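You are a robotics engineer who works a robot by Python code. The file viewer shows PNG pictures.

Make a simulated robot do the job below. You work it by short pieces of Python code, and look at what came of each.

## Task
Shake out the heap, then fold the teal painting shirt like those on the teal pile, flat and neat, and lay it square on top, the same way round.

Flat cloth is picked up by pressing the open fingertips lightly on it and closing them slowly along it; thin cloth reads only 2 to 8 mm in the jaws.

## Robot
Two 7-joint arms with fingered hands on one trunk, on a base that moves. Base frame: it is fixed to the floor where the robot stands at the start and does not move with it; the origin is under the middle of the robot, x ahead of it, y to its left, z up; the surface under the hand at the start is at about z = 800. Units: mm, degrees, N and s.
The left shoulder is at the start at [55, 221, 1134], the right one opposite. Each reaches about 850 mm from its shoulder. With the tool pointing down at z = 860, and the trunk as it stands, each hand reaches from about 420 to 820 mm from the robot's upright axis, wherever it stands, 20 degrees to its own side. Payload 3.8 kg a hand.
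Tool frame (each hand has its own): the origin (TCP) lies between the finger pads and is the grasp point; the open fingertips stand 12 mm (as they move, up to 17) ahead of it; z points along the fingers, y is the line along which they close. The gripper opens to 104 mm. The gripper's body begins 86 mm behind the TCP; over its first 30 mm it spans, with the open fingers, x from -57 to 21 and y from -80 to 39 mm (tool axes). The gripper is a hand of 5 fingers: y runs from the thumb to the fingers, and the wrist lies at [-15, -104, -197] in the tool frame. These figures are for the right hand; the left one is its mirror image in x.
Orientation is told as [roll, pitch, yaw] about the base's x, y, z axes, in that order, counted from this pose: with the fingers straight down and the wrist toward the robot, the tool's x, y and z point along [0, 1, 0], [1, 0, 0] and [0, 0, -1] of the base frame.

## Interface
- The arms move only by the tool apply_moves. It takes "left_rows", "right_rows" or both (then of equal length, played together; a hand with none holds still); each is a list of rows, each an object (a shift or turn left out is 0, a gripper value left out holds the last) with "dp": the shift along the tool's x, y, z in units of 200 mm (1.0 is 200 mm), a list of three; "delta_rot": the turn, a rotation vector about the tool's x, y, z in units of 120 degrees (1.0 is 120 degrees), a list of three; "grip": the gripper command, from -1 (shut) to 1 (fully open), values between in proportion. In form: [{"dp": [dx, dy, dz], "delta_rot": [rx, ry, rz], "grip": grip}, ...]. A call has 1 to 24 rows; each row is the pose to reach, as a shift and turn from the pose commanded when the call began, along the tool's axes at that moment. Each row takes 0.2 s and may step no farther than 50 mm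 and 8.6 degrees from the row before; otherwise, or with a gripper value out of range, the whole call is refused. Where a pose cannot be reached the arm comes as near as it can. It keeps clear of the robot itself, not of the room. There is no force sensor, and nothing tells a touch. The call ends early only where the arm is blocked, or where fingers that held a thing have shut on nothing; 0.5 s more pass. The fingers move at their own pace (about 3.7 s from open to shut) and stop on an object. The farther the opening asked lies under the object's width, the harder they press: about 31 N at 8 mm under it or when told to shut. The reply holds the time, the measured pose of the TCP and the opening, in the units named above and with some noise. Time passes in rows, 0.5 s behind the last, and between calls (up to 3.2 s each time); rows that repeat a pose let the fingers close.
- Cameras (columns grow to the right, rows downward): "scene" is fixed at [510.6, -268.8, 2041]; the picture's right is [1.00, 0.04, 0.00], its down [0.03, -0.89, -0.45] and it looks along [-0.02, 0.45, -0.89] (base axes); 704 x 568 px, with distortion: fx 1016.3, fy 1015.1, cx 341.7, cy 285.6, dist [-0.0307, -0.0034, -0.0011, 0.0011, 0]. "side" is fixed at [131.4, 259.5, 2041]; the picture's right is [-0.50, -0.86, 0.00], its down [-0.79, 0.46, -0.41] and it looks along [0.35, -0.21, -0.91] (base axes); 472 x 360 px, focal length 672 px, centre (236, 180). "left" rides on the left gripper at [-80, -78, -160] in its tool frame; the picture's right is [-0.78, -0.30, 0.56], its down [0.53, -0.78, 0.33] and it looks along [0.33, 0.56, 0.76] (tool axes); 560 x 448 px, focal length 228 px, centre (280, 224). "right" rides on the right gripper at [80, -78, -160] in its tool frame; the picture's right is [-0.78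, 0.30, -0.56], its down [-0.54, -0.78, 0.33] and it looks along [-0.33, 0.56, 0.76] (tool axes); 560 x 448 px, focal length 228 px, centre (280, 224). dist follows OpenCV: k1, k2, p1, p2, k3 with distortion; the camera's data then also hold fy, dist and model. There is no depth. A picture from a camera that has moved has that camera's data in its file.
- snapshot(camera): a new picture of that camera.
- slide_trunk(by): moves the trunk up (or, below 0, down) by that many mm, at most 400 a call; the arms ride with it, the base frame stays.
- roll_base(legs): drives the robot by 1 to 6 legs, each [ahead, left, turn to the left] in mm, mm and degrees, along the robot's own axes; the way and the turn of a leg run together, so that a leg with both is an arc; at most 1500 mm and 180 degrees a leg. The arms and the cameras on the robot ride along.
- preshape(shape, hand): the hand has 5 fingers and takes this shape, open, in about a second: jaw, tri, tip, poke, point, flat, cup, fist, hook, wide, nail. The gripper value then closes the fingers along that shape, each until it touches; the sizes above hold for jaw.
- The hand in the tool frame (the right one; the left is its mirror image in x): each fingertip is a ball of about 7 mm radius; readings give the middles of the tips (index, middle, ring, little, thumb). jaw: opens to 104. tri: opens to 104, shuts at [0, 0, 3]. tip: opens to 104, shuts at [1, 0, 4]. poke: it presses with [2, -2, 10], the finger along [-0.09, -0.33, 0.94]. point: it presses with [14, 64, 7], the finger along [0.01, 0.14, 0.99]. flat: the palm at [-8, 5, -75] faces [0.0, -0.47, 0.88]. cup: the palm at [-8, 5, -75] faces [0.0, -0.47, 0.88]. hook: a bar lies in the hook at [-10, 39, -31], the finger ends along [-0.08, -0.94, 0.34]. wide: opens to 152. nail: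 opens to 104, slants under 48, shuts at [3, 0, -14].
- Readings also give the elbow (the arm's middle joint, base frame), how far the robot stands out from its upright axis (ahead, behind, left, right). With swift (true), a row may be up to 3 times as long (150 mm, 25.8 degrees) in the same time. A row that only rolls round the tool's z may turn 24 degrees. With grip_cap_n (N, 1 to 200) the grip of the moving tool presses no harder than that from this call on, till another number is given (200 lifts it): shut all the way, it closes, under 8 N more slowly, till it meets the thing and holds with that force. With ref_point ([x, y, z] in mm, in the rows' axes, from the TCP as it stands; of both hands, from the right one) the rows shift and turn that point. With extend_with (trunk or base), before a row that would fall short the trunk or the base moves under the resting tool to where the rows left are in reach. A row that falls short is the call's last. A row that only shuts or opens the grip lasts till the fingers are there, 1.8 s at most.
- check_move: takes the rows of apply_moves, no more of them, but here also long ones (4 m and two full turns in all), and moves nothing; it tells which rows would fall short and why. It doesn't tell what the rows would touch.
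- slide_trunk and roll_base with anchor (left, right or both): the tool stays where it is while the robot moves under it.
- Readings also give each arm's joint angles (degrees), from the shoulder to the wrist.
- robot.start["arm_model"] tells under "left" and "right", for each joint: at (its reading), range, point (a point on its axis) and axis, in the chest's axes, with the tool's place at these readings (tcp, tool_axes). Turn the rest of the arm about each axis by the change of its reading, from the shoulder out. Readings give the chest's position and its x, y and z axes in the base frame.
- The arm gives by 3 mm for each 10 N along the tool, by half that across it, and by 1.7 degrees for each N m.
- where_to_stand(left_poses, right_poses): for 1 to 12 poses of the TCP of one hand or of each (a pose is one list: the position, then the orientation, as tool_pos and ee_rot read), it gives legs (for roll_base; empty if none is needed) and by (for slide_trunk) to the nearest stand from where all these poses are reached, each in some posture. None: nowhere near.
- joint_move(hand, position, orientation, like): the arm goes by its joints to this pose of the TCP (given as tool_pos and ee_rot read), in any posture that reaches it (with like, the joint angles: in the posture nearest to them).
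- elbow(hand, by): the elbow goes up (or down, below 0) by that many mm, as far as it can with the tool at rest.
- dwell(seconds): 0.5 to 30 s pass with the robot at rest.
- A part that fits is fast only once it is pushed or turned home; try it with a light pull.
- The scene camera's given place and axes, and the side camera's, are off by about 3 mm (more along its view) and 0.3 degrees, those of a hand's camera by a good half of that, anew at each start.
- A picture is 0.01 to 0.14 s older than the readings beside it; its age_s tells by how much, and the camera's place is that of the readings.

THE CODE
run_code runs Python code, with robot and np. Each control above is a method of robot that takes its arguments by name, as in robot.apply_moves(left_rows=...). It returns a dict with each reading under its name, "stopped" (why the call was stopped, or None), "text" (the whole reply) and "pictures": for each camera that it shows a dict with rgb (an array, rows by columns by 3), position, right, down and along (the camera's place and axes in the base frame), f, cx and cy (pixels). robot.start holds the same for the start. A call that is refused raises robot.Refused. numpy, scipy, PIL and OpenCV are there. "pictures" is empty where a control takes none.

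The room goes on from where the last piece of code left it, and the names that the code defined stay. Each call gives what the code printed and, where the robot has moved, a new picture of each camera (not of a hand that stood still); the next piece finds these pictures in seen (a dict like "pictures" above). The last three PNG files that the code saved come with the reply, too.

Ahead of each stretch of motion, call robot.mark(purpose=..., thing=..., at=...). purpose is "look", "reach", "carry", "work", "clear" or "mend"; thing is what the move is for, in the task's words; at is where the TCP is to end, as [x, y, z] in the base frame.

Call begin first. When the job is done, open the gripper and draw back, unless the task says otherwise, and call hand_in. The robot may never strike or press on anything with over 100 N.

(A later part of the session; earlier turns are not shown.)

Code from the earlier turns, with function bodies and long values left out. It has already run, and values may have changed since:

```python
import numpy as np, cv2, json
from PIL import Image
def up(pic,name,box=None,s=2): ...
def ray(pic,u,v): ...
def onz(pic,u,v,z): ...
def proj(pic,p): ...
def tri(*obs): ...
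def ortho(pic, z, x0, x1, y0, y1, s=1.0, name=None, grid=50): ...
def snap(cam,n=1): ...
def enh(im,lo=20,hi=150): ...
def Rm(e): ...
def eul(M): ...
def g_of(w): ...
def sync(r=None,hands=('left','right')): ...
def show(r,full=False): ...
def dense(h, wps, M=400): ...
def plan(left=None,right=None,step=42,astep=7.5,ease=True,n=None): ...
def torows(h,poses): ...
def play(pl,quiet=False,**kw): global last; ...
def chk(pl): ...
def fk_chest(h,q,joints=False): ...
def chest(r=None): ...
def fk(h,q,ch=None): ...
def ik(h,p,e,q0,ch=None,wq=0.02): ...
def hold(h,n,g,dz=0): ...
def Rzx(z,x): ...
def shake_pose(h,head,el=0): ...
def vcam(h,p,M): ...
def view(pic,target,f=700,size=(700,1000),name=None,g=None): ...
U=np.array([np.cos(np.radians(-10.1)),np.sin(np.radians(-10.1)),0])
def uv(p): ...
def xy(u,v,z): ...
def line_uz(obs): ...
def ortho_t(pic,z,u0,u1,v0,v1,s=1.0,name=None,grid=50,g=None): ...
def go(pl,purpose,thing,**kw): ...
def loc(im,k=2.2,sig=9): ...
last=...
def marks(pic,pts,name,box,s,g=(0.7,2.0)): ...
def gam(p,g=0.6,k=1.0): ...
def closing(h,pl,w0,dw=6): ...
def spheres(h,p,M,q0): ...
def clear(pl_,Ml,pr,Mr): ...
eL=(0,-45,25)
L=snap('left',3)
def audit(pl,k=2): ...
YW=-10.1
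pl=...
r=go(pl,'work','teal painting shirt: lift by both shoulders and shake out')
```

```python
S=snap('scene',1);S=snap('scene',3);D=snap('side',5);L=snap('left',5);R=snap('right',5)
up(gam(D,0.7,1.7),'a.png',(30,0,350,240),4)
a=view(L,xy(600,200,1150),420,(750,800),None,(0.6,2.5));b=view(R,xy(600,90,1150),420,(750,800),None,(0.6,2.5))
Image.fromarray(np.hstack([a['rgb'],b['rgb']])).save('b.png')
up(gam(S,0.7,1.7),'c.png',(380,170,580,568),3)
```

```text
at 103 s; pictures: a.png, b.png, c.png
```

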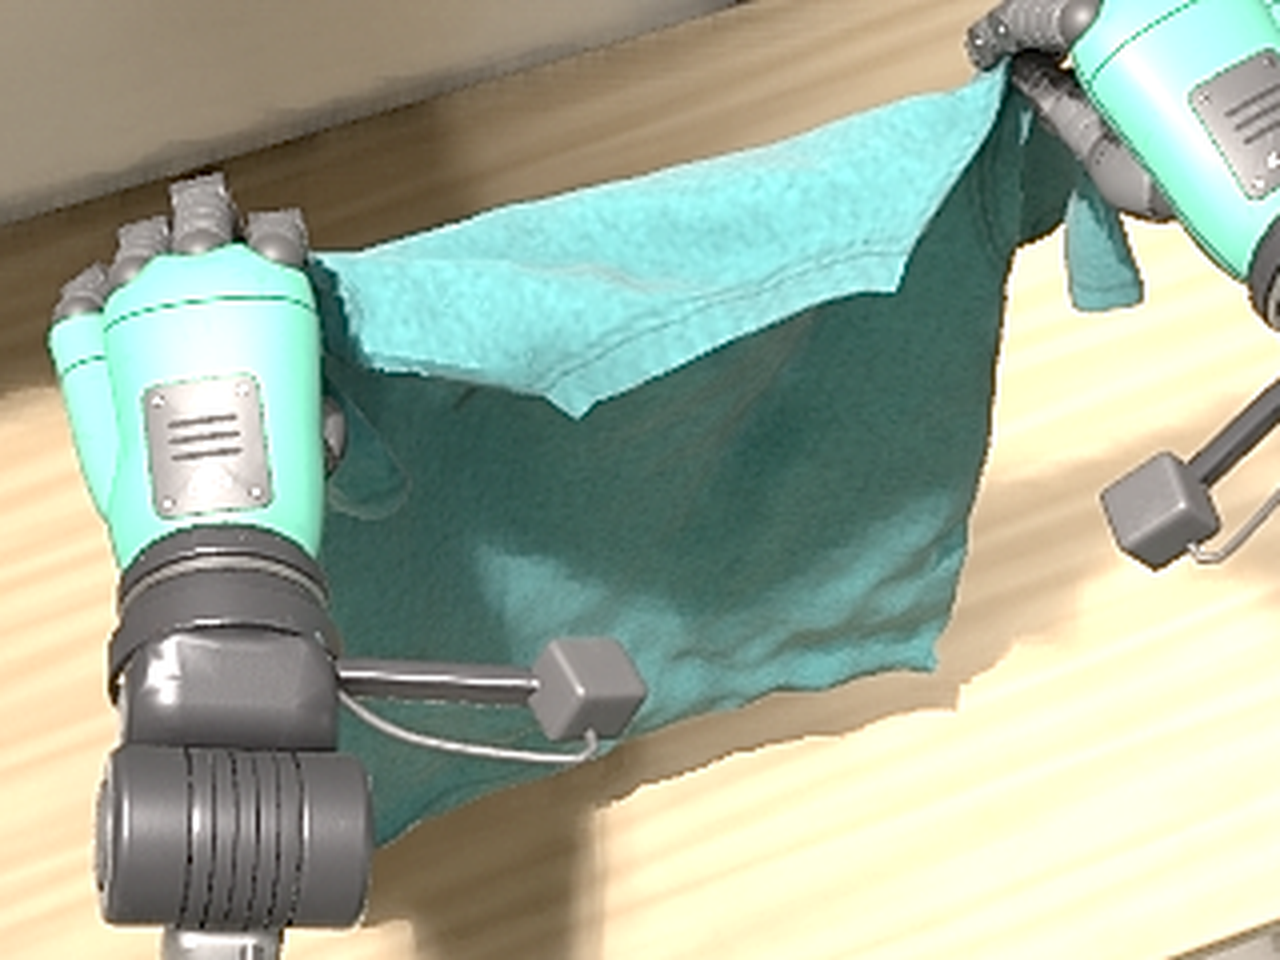

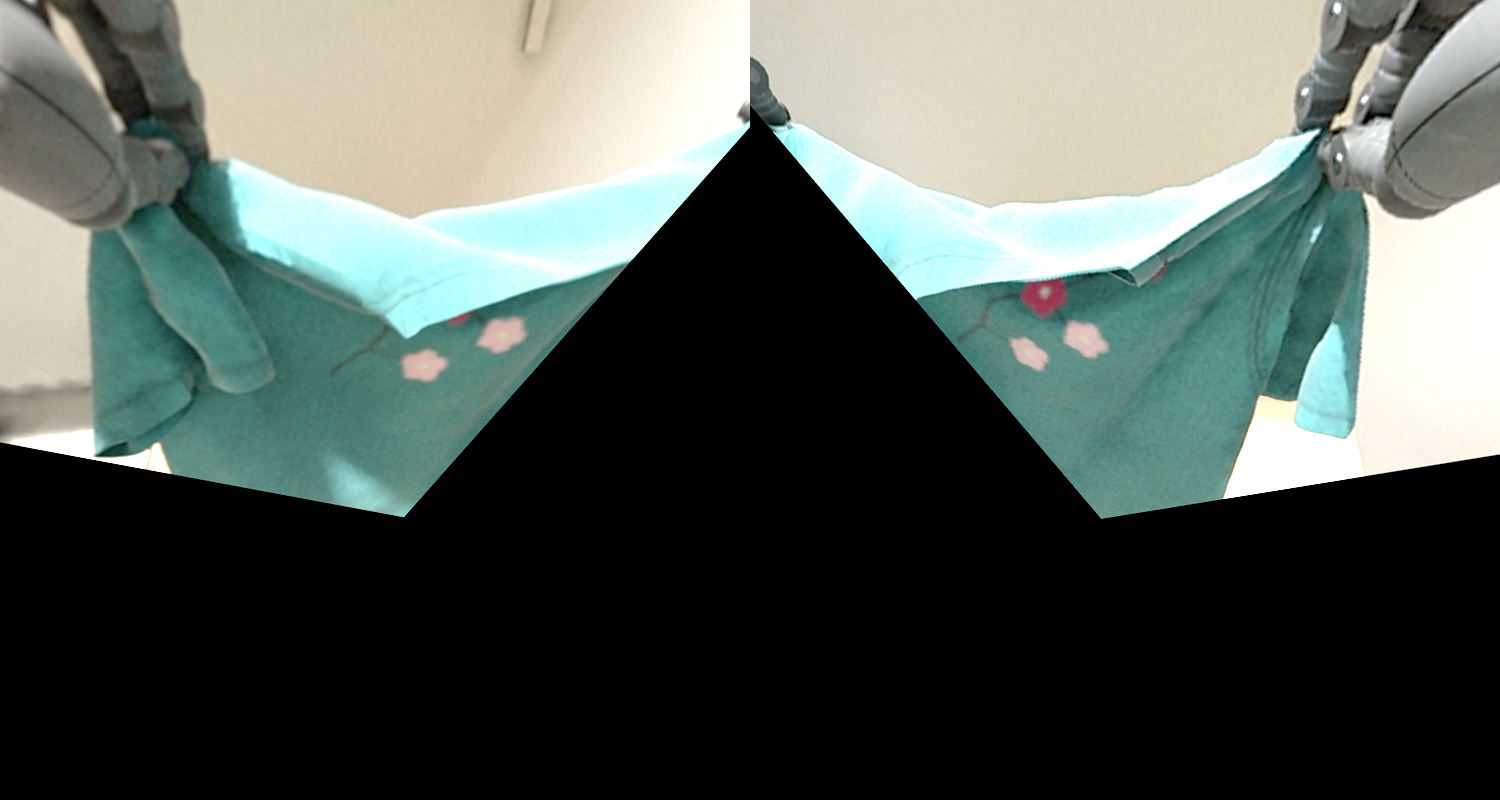

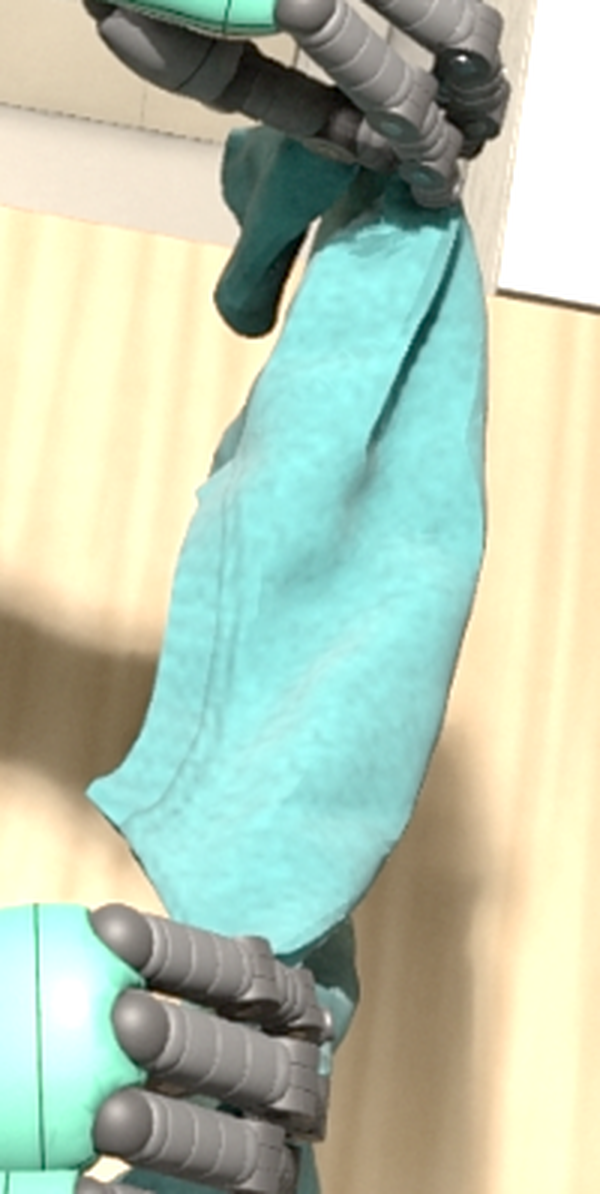

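```python
print('hem R',uv(tri((D,30+935/4,668/4),(D,30+935/4,668/4+.01))[0]) if False else '',last['robot x, y, heading'])
def leg_to(u,v,hd,r=None):
    r=r or last;x,y,h=r['robot x, y, heading'];t=xy(u,v,0)[:2]-[x,y];dh=hd-h;a=np.radians(h+dh/2)
    k=1 if abs(dh)<1e-3 else np.radians(dh/2)/np.sin(np.radians(dh/2))
    return [float(k*(t[0]*np.cos(a)+t[1]*np.sin(a))),float(k*(-t[0]*np.sin(a)+t[1]*np.cos(a))),float(dh)]
lg=leg_to(100,143,YW);print(lg)
robot.mark(purpose='carry',thing='teal painting shirt: stand square to the table',at=[592,-95,1290])
r=robot.roll_base(legs=[lg],anchor='both');last=r;show(r);print(r['robot x, y, heading'],r['chest position'],r['stands out'],r['text'][-300:])
```

```text
hem R  [-0.1, 2.1, 0.0]
[112.62964387474284, 131.72985126870978, -10.1]
t 107.4 stopped None
  left [637.2, 165.8, 1290.8] [-0.3, -45.0, -21.7] w 3.0 err [-1.7  0.3  0.8] q [89.0, 47.0, -32.0, 127.8, 45.4, -86.4, 46.1] elb [458.0, 491.1, 1122.0]
  right [592.7, -95.0, 1290.3] [0.0, -44.8, 2.1] w 0.2 err [ 0.1 -0.6  0.3] q [137.5, 63.7, -85.4, 127.5, 58.5, -64.4, 64.4] elb [215.0, -373.9, 1233.1]
[126.1, 117.9, -9.9] [137.8, 116.3, 1140.0] [530.0, 390.0, 500.0, 530.0] 
right_elbow: [215.0, -373.9, 1233.1]
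trunk travel left (down, up): [-213.0, 243.0]
robot x, y, heading: [126.1, 117.9, -9.9]
stands out: [530.0, 390.0, 500.0, 530.0]
chest position: [137.8, 116.3, 1140.0]
chest axes: [[0.9733, -0.1692, -0.1549], [0.1713, 0.9852, -0.0002], [0.1527, -0.0264, 0.9879]]
at 108 s; pictures: scene, side
```

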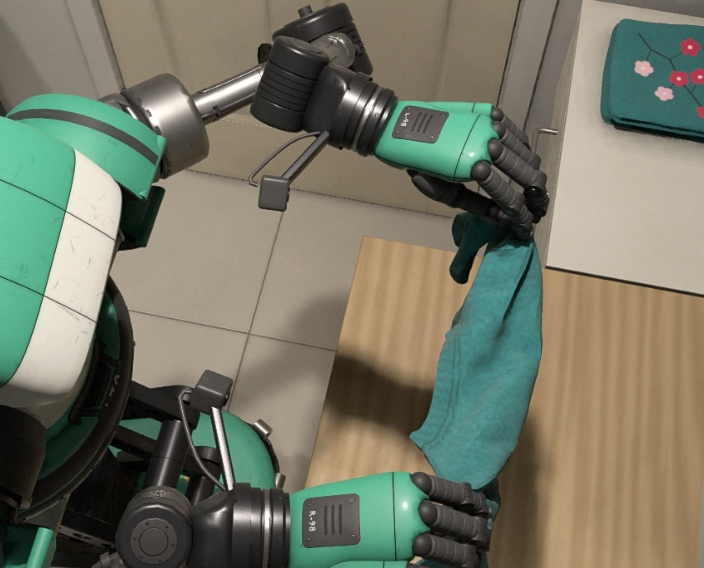

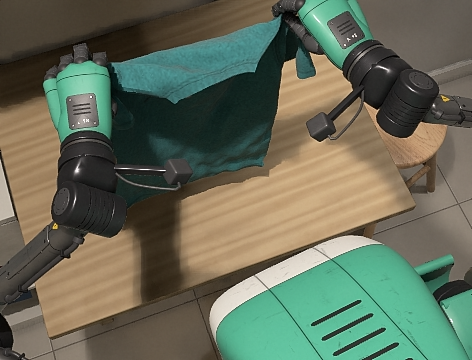

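```python
sync(hands=('left',))
pl=plan(left=[(xy(600,285,1300),(0,-40,YW-25),0)],right=[(xy(600,3,1300),(0,-40,YW+20),0)],step=20,astep=6)
for h in pl:
    p,M,g=pl[h][-1]
    for du,dz in [(0,30),(0,-40),(0,30),(0,-40),(0,0),(0,0)]: pl[h].append((p+du*U+np.array([0,0,dz]),M,g))
r=go(pl,'work','teal painting shirt: shake out',swift=True)
L=snap('left',1);L=snap('left',2);R=snap('right',2);S=snap('scene',2);D=snap('side',2)
a=view(L,xy(600,200,1200),420,(750,600),None,(0.6,2.5));b=view(R,xy(600,90,1200),420,(750,600),None,(0.6,2.5))
Image.fromarray(np.hstack([a['rgb'],b['rgb']])).save('b.png')
```

```text
["left joints allow a turn about the tool's z of: [190.0, -160.0]", "right joints allow a turn about the tool's z of: [140.0, -190.0]"]
t 111.2 stopped None
  left [641.1, 174.5, 1300.3] [-0.1, -40.2, -35.0] w 3.0 err [ 0.4 -0.9  0.3] q [86.9, 48.3, -24.7, 119.5, 63.6, -79.8, 30.9] elb [453.0, 499.2, 1117.9]
  right [591.8, -103.4, 1300.4] [0.1, -39.7, 10.0] w 0.2 err [ 0.6 -1.1  0.4] q [137.5, 65.5, -83.4, 120.7, 74.1, -58.6, 48.7] elb [208.0, -378.1, 1229.0]
at 113 s; pictures: scene, right, left, side, b.png
```

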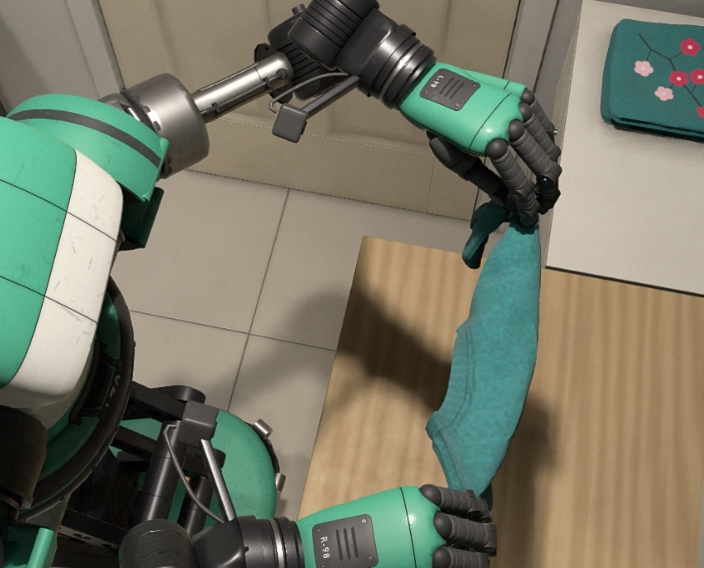

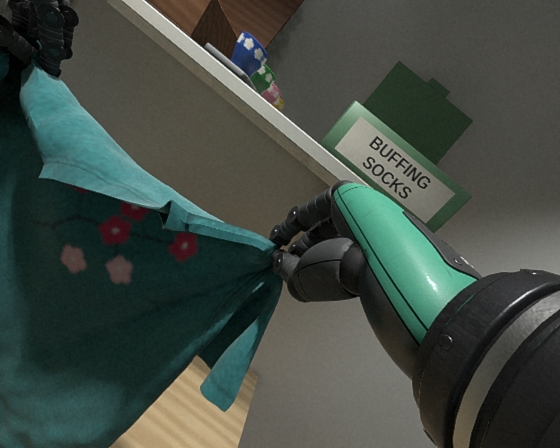

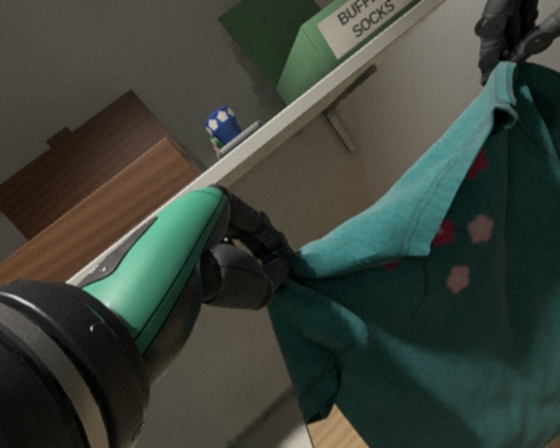

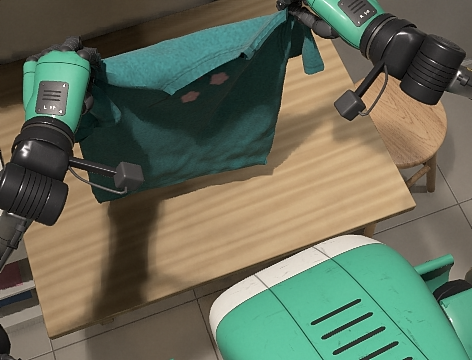

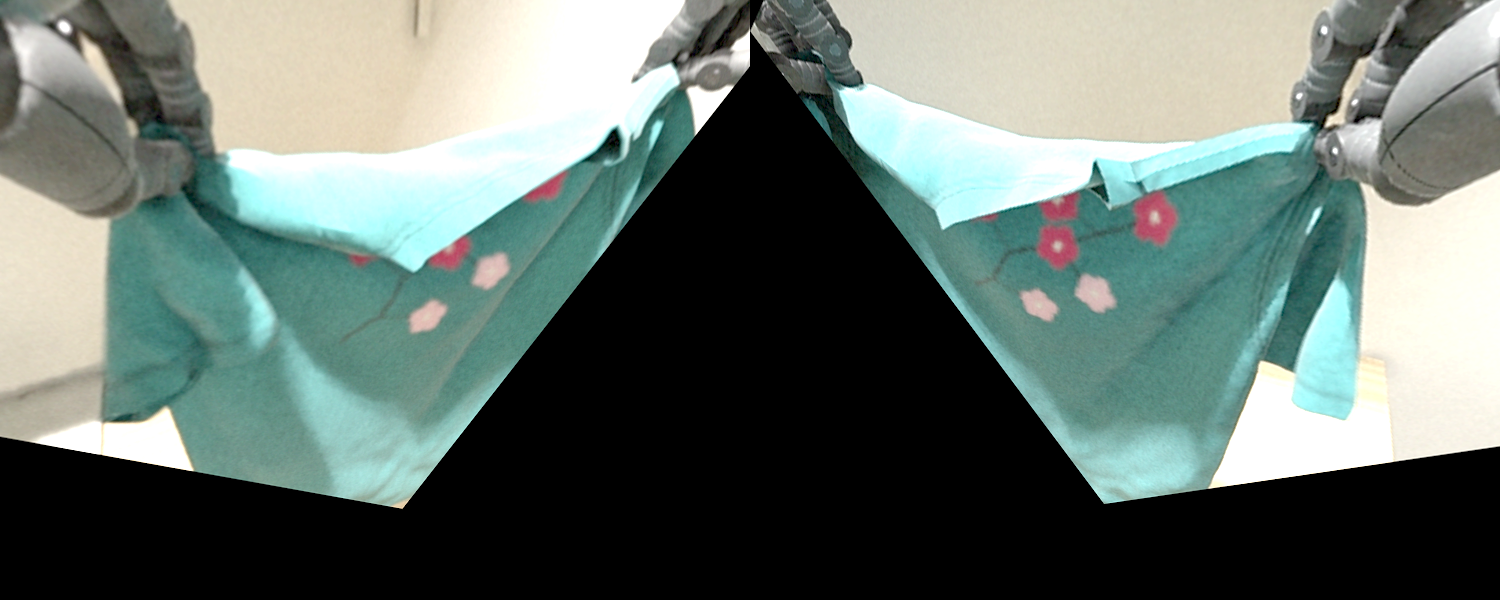

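```python
def onu(pic,a,b,u):
    o,d=ray(pic,a,b);return o+d*(u-o@U)/(d@U)
print(uv(onu(D,100,202,615)),uv(onu(D,266,163,615)))
VC=144;HS=141
def both(wps,**kw):
    # wps: (u,z,pitch,inward yaw,width[,half separation])
    return plan(left=[(xy(w[0],VC+(w[5] if len(w)>5 else HS),w[1]),(0,w[2],YW-w[3]),w[4]) for w in wps],
                right=[(xy(w[0],VC-(w[5] if len(w)>5 else HS),w[1]),(0,w[2],YW+w[3]),w[4]) for w in wps],**kw)
pl=both([(690,1262,-48,22,0),(895,1245,-55,20,0),(890,1205,-52,20,0),(700,1030,-32,25,0),(530,880,-15,28,0)],step=38)
audit(pl,3)
for p,M,g in pl['left'][::3]: print(max([(c[2]+r_).round() for c,r_ in spheres('left',p,M,last['left_joint angles'])[0] if c@U+r_>700]+[0]),end=' ')
chk(pl);
```

```text
[615.  353.1 883.5] [615.   18.8 810.7]
[ 616.7  285.  1290.9] [ 616.7    3.  1290.9] sep 282 (201, (6, 6), 0.0, 0.0)
[ 724.6  285.  1258.4] [ 724.6    3.  1258.4] sep 282 (202, (6, 6), 0.0, 0.1)
[ 838.4  285.  1253.8] [ 838.4    3.  1253.8] sep 282 (198, (6, 6), 0.1, 0.1)
[ 885.6  285.  1190.7] [ 885.6    3.  1190.7] sep 282 (193, (6, 6), 0.1, 0.1)
[ 808.7  285.  1108.6] [ 808.7    3.  1108.6] sep 282 (201, (6, 6), 0.1, 0.1)
[ 715.5  285.  1043. ] [ 715.5    3.  1043. ] sep 282 (205, (6, 6), 0.1, 0.1)
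[630.1 285.  967.6] [630.1   3.  967.6] sep 282 (201, (6, 6), 0.1, 0.1)
[544.4 285.  892.4] [544.4   3.  892.4] sep 282 (192, (6, 6), 0.2, 0.2)
[530. 285. 880.] [530.   3. 880.] sep 282 (190, (6, 6), 0.2, 0.2)
0 1357.0 1350.0 1288.0 1229.0 1152.0 0 0 23 rows: every row is in reach
left fingertips at the last pose, as now bent (base frame): [[578.0, 176.0, 879.0], [590.0, 189.0, 879.0], [592.0, 206.0, 881.0], [601.0, 219.0, 893.0], [575.0, 188.0, 881.0]]
right fingertips at the last pose, as now bent (base frame): [[533.0, -79.0, 878.0], [531.0, -102.0, 879.0], [532.0, -117.0, 880.0], [535.0, -132.0, 893.0], [526.0, -89.0, 885.0]]
at 113 s; pictures: scene, side
```

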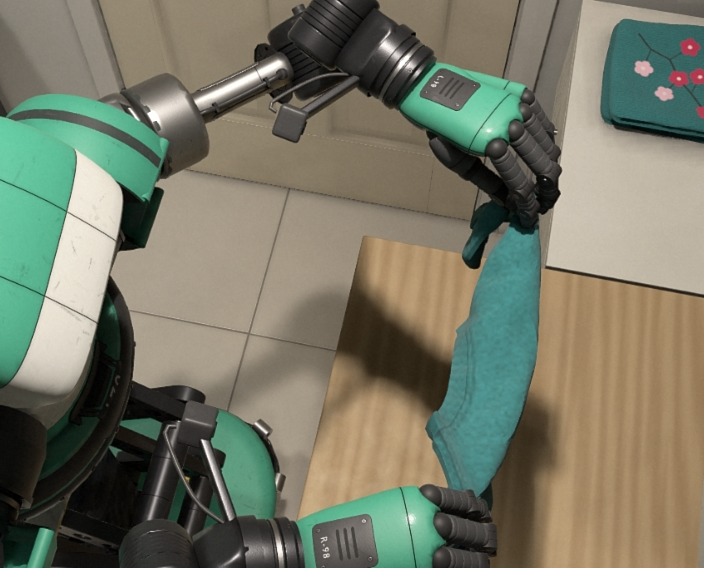

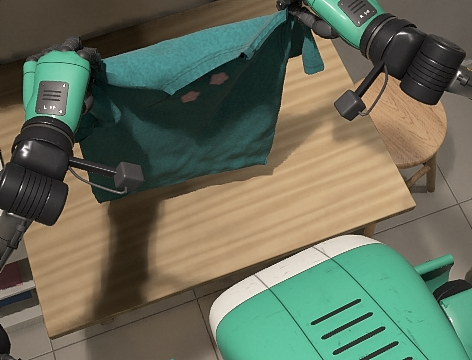

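```python
pl=both([(690,1264,-48,22,0),(900,1255,-56,20,0)],step=34)
r=go(pl,'work','teal painting shirt: lay it flat, face down')
D=snap('side',1);D=snap('side',3);up(gam(D,0.7,1.7),'a.png',(0,0,320,200),3.5)
```

```text
["left joints allow a turn about the tool's z of: [10.0, -100.0]", "right joints allow a turn about the tool's z of: [100.0, 0.0]"]
t 115.3 stopped None
  left [936.6, 121.7, 1254.8] [0.0, -56.0, -30.0] w 3.0 err [ 0.6 -1.1 -0.2] q [88.7, 23.4, -38.6, 62.2, 48.8, -31.5, 4.5] elb [502.9, 376.9, 1108.1]
  right [887.1, -154.6, 1254.3] [-0.3, -55.6, 10.4] w 0.2 err [ 0.5  0.3 -0.7] q [117.5, 33.8, -96.3, 62.6, 53.3, -12.1, 47.3] elb [359.0, -287.0, 1213.2]
at 116 s; pictures: scene, right, left, side, a.png
```

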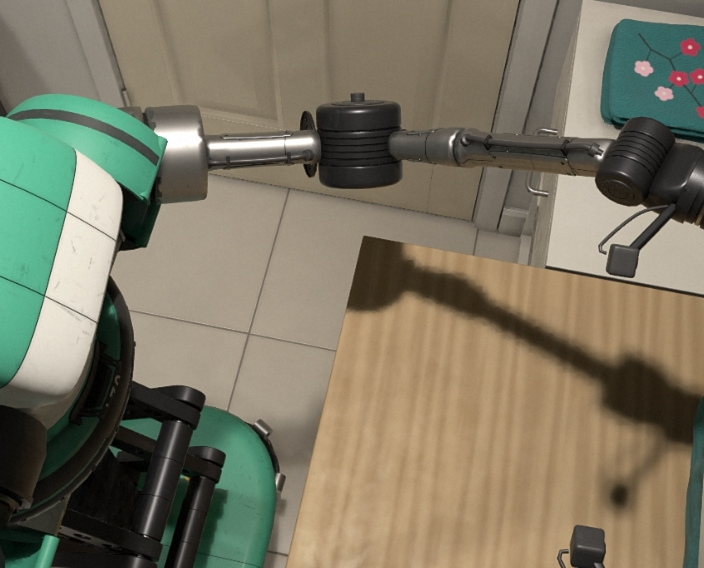

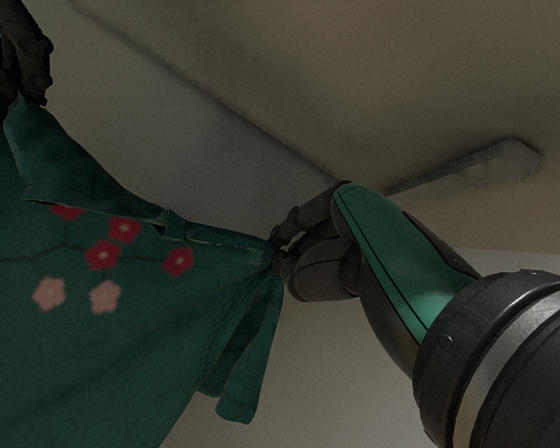

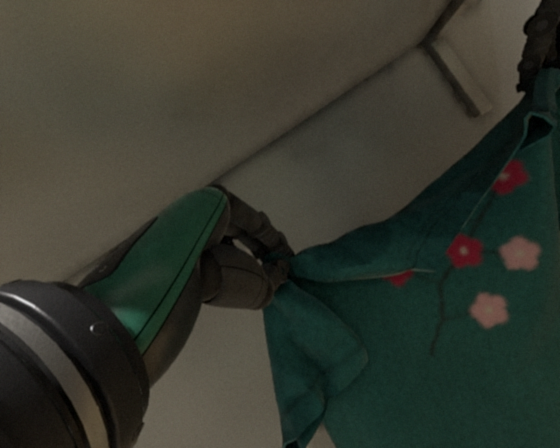

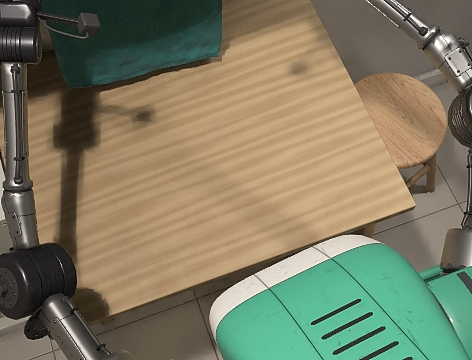

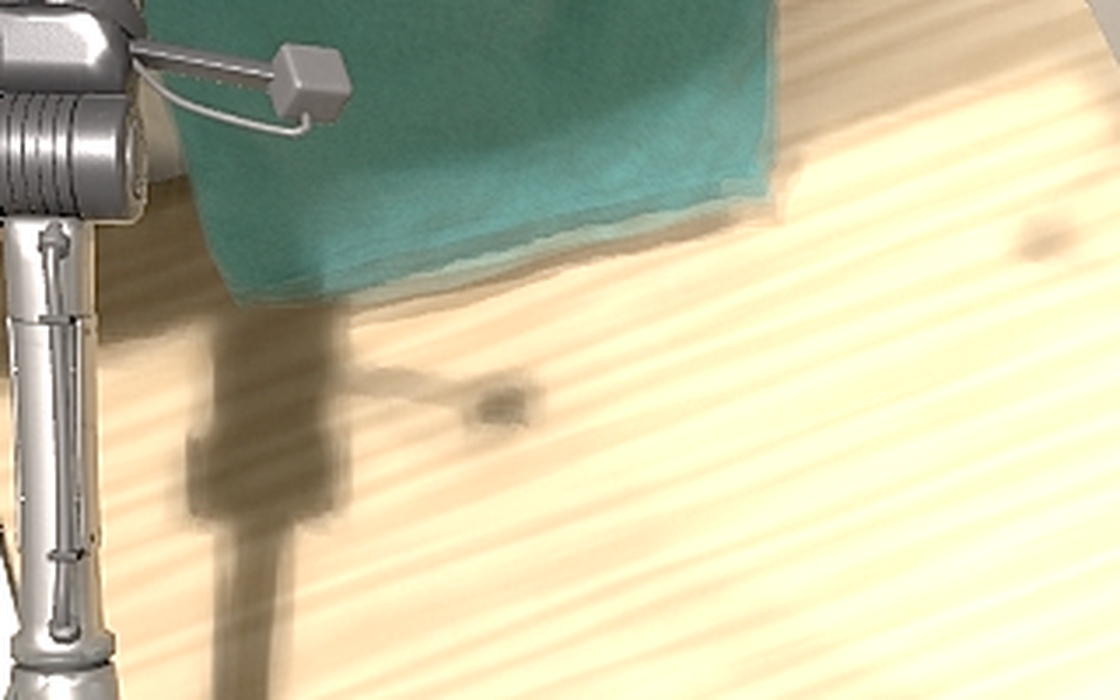

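```python
pl=both([(872,1212,-53,20,0),(700,1030,-32,25,0),(535,872,-15,28,0)],step=32)
r=go(pl,'work','teal painting shirt: lay it flat, face down')
L=snap('left',2);R=snap('right',2)
Image.fromarray(np.hstack([gam(L,0.7,1.6),gam(R,0.7,1.6)])).resize((1680,672),Image.LANCZOS).save('a.png')
```

```text
["left joints allow a turn about the tool's z of: [220.0, -100.0]", "right joints allow a turn about the tool's z of: [110.0, -20.0]"]
t 122.0 stopped None
  left [576.9, 186.3, 872.1] [0.2, -14.8, -38.1] w 3.0 err [ 0.2 -0.5  0.1] q [27.6, 71.7, -37.9, 139.5, 33.6, -48.5, 41.5] elb [318.1, 585.1, 1038.0]
  right [526.0, -92.3, 872.4] [0.1, -14.9, 18.2] w 0.2 err [-1.2 -1.4  0.4] q [90.4, 77.4, -103.0, 140.0, 27.4, -41.7, 61.3] elb [179.9, -399.0, 1114.1]
at 122 s; pictures: scene, right, left, side, a.png
```

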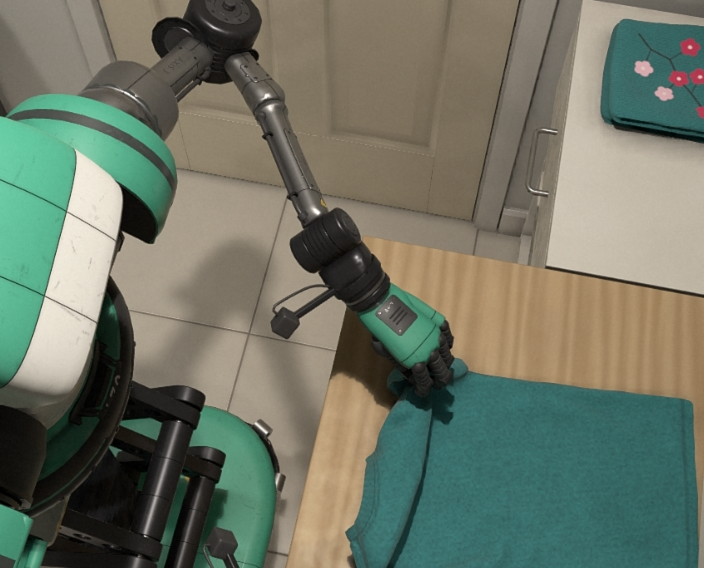

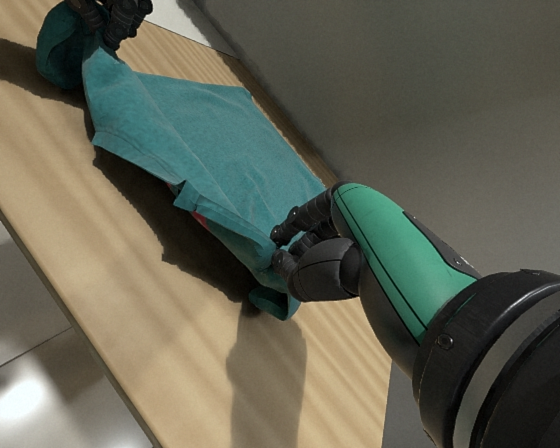

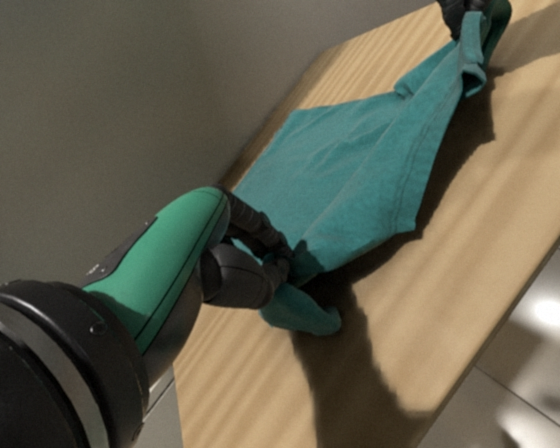

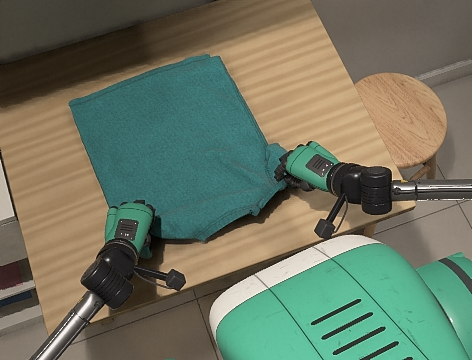

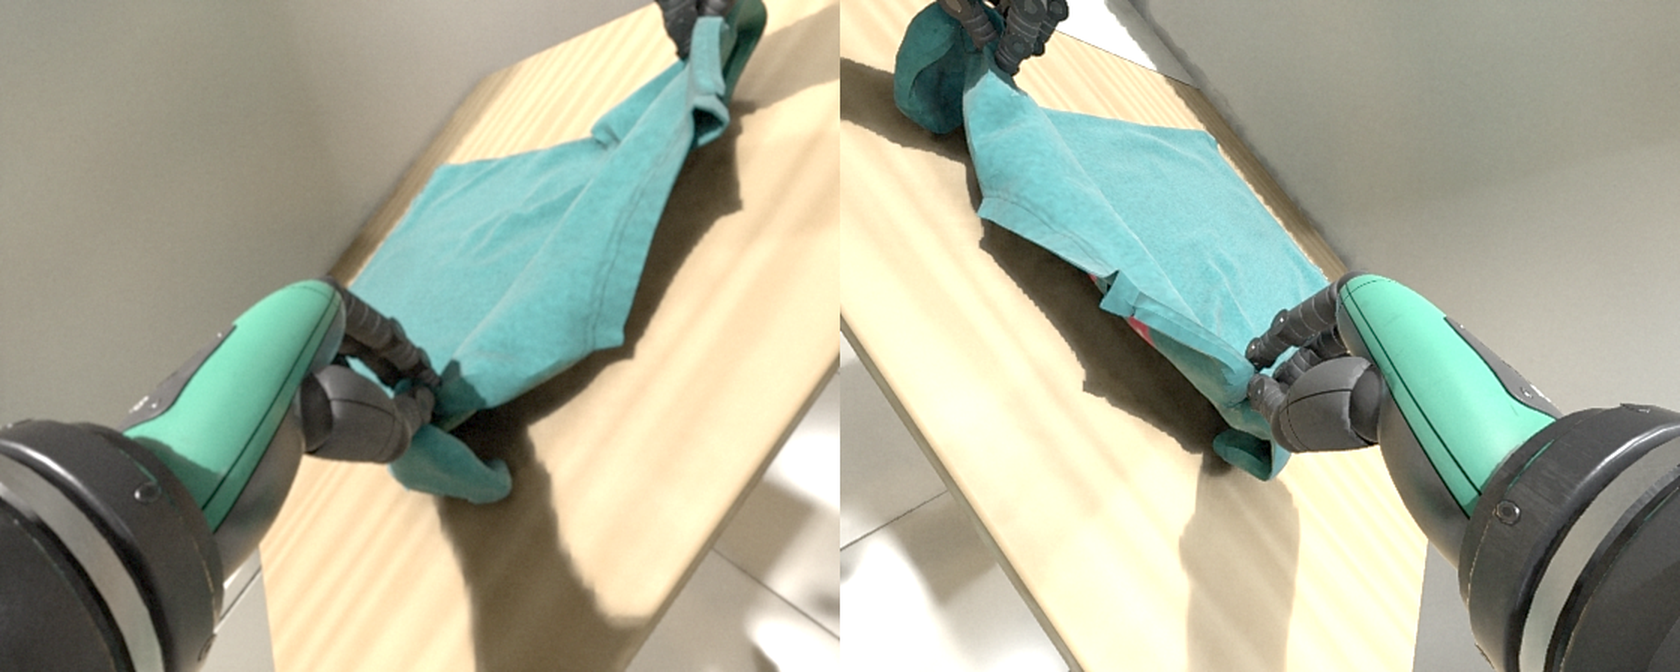

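```python
S=snap('scene',3);D=snap('side',4)
def table_view(name='a.png',z=805,s=1.5,box=(400,1000,-200,500),pics=None,g=(0.8,1.5)):
    ims=[ortho_t(p,z,*box,s,None,50,g) for p in (pics or (S,D))]
    Image.fromarray(np.hstack(ims)).save(name)
table_view(s=1.3)
pl=both([(500,822,-3,32,0,143)],step=16);chk(pl);
```

```text
5 rows: every row is in reach
left fingertips at the last pose, as now bent (base frame): [[548.0, 183.0, 819.0], [560.0, 195.0, 819.0], [564.0, 212.0, 822.0], [576.0, 223.0, 834.0], [546.0, 195.0, 823.0]]
right fingertips at the last pose, as now bent (base frame): [[501.0, -75.0, 817.0], [501.0, -98.0, 820.0], [503.0, -113.0, 822.0], [510.0, -126.0, 835.0], [497.0, -85.0, 826.0]]
at 122 s; pictures: scene, side, a.png
```

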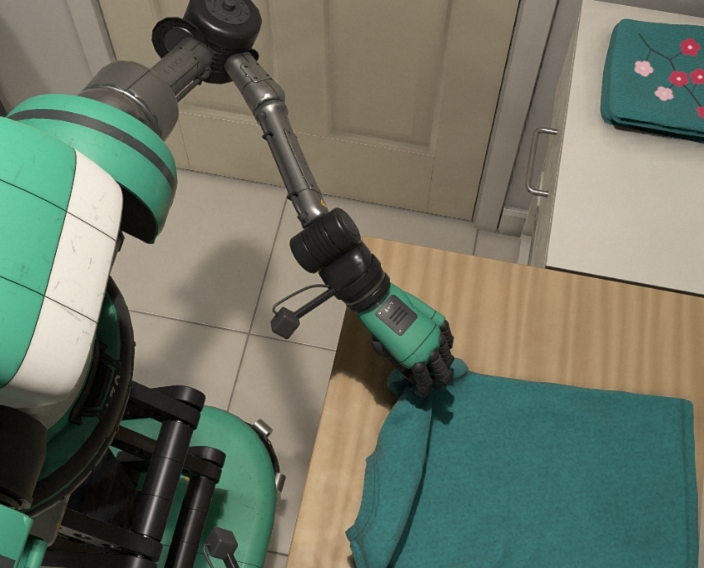

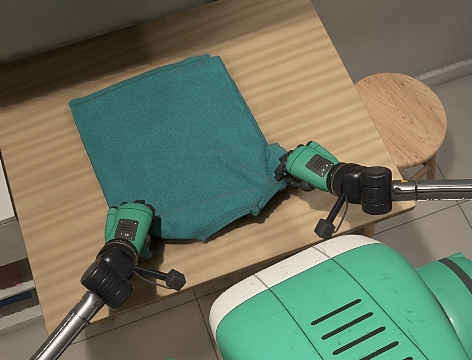

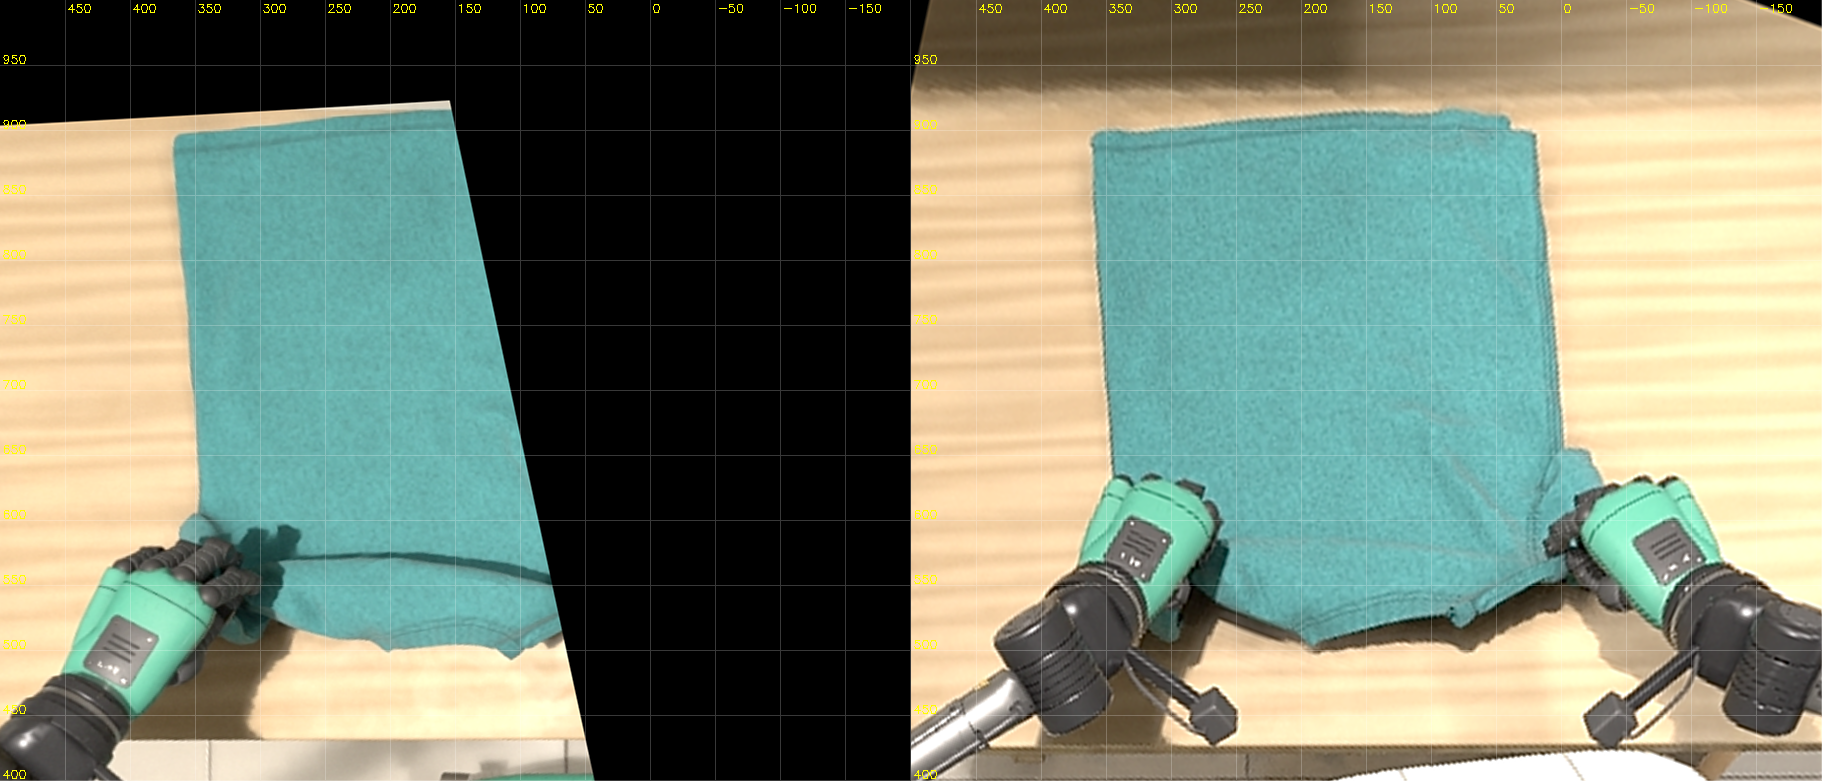

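```python
VC=154
pl=both([(492,820,-2,34,0,142)],step=16)
r=go(pl,'work','teal painting shirt: lay it flat, face down',quiet=True)
if r:
    pl={h:hold(h,1,g_of(30)) for h in('left','right')}
    r=go(pl,'clear','teal painting shirt',quiet=True)
    pl=both([(492,865,0,38,34,146),(510,960,0,55,40,215)],step=36)
    r=go(pl,'clear','teal painting shirt')
    S=snap('scene',3);D=snap('side',4);table_view(s=1.3)
```

```text
["left joints allow a turn about the tool's z of: [210.0, -70.0]", "right joints allow a turn about the tool's z of: [120.0, -220.0]"]
["left joints allow a turn about the tool's z of: [210.0, -70.0]", "right joints allow a turn about the tool's z of: [120.0, -220.0]"]
["left joints allow a turn about the tool's z of: [170.0, -160.0]", "right joints allow a turn about the tool's z of: [160.0, -180.0]"]
t 127.0 stopped None
  left [568.3, 273.8, 959.9] [0.0, -0.3, -65.1] w 39.9 err [ 1.5 -0.  -0.1] q [42.1, 85.8, -27.9, 127.9, 101.1, -60.6, -17.4] elb [305.0, 606.0, 1120.0]
  right [491.1, -150.6, 960.4] [0.1, 0.0, 44.8] w 38.2 err [-0.3 -1.1  0.4] q [108.3, 84.8, -95.3, 130.2, 100.1, -56.1, -11.1] elb [144.1, -401.9, 1140.9]
at 127 s; pictures: scene, right, left, side, a.png
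```

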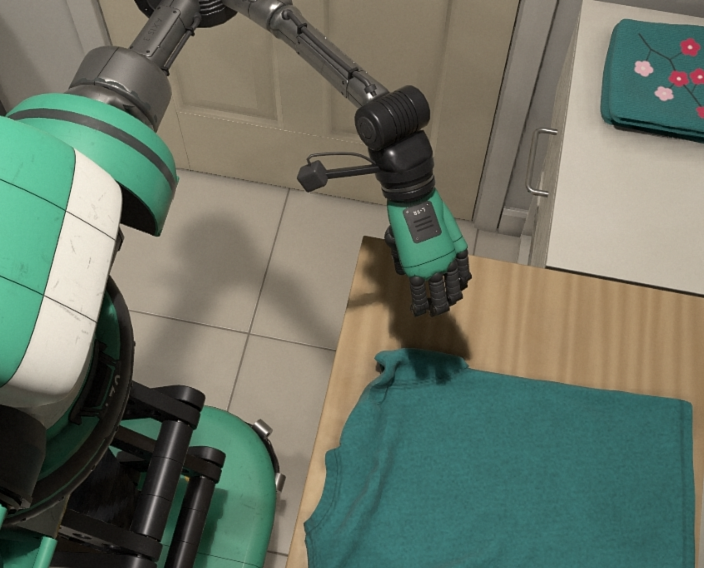

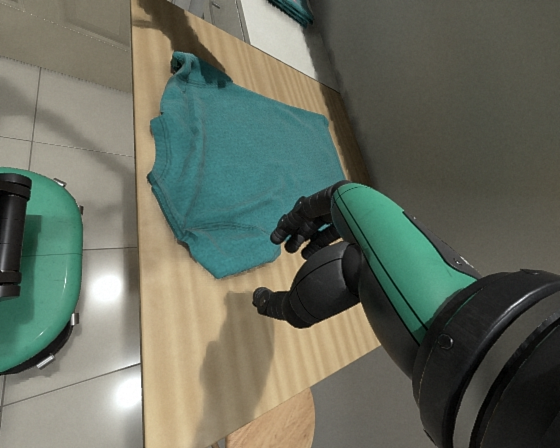

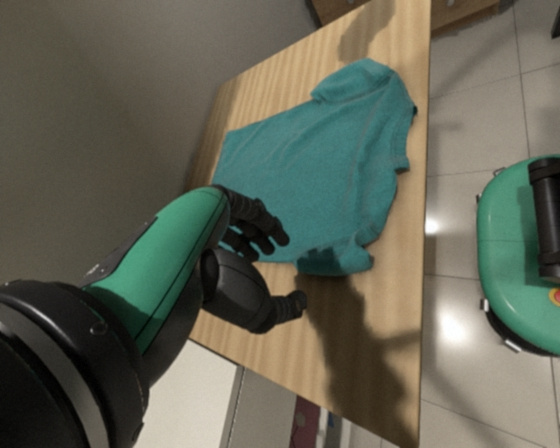

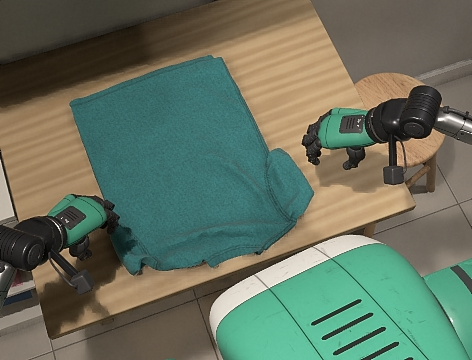

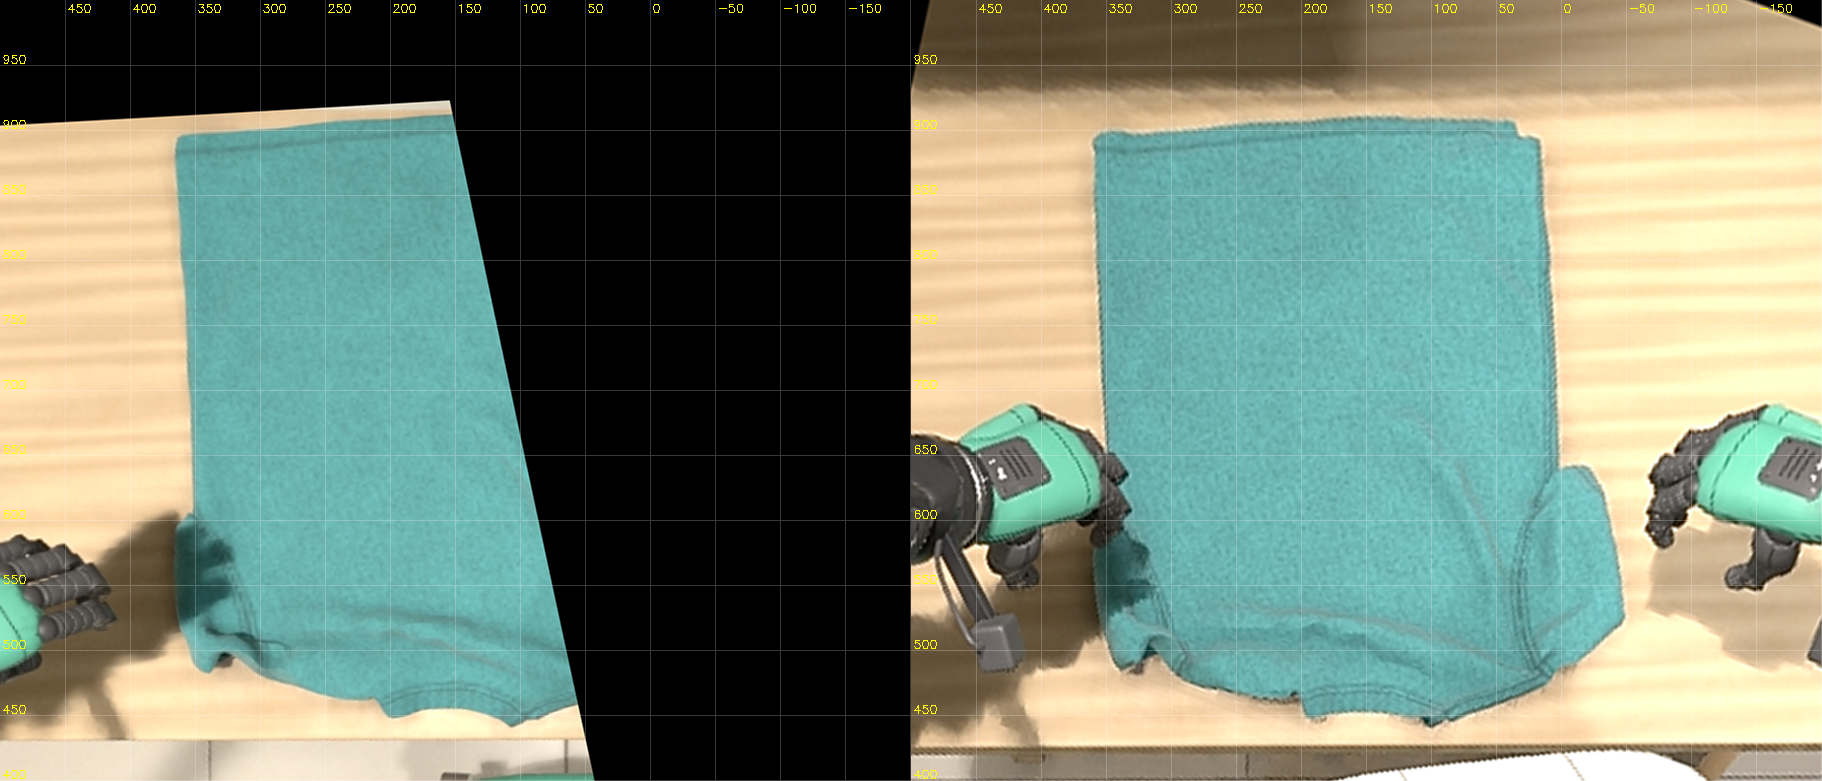

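```python
L=snap('left',8);R=snap('right',8);S=snap('scene',6);D=snap('side',6)
a=[ortho_t(p,805,430,680,230,420,3.2,None,50,(0.7,1.9)) for p in (L,S,R)]
Image.fromarray(np.hstack(a)).save('a.png')
a=[ortho_t(p,805,420,680,-80,130,3.2,None,50,(0.7,1.6)) for p in (R,D,L)]
Image.fromarray(np.hstack(a)).save('b.png')
up(gam(R,0.7,1.8),'c.png',(130,30,310,300),4)
```

```text
at 127 s; pictures: a.png, c.png
```

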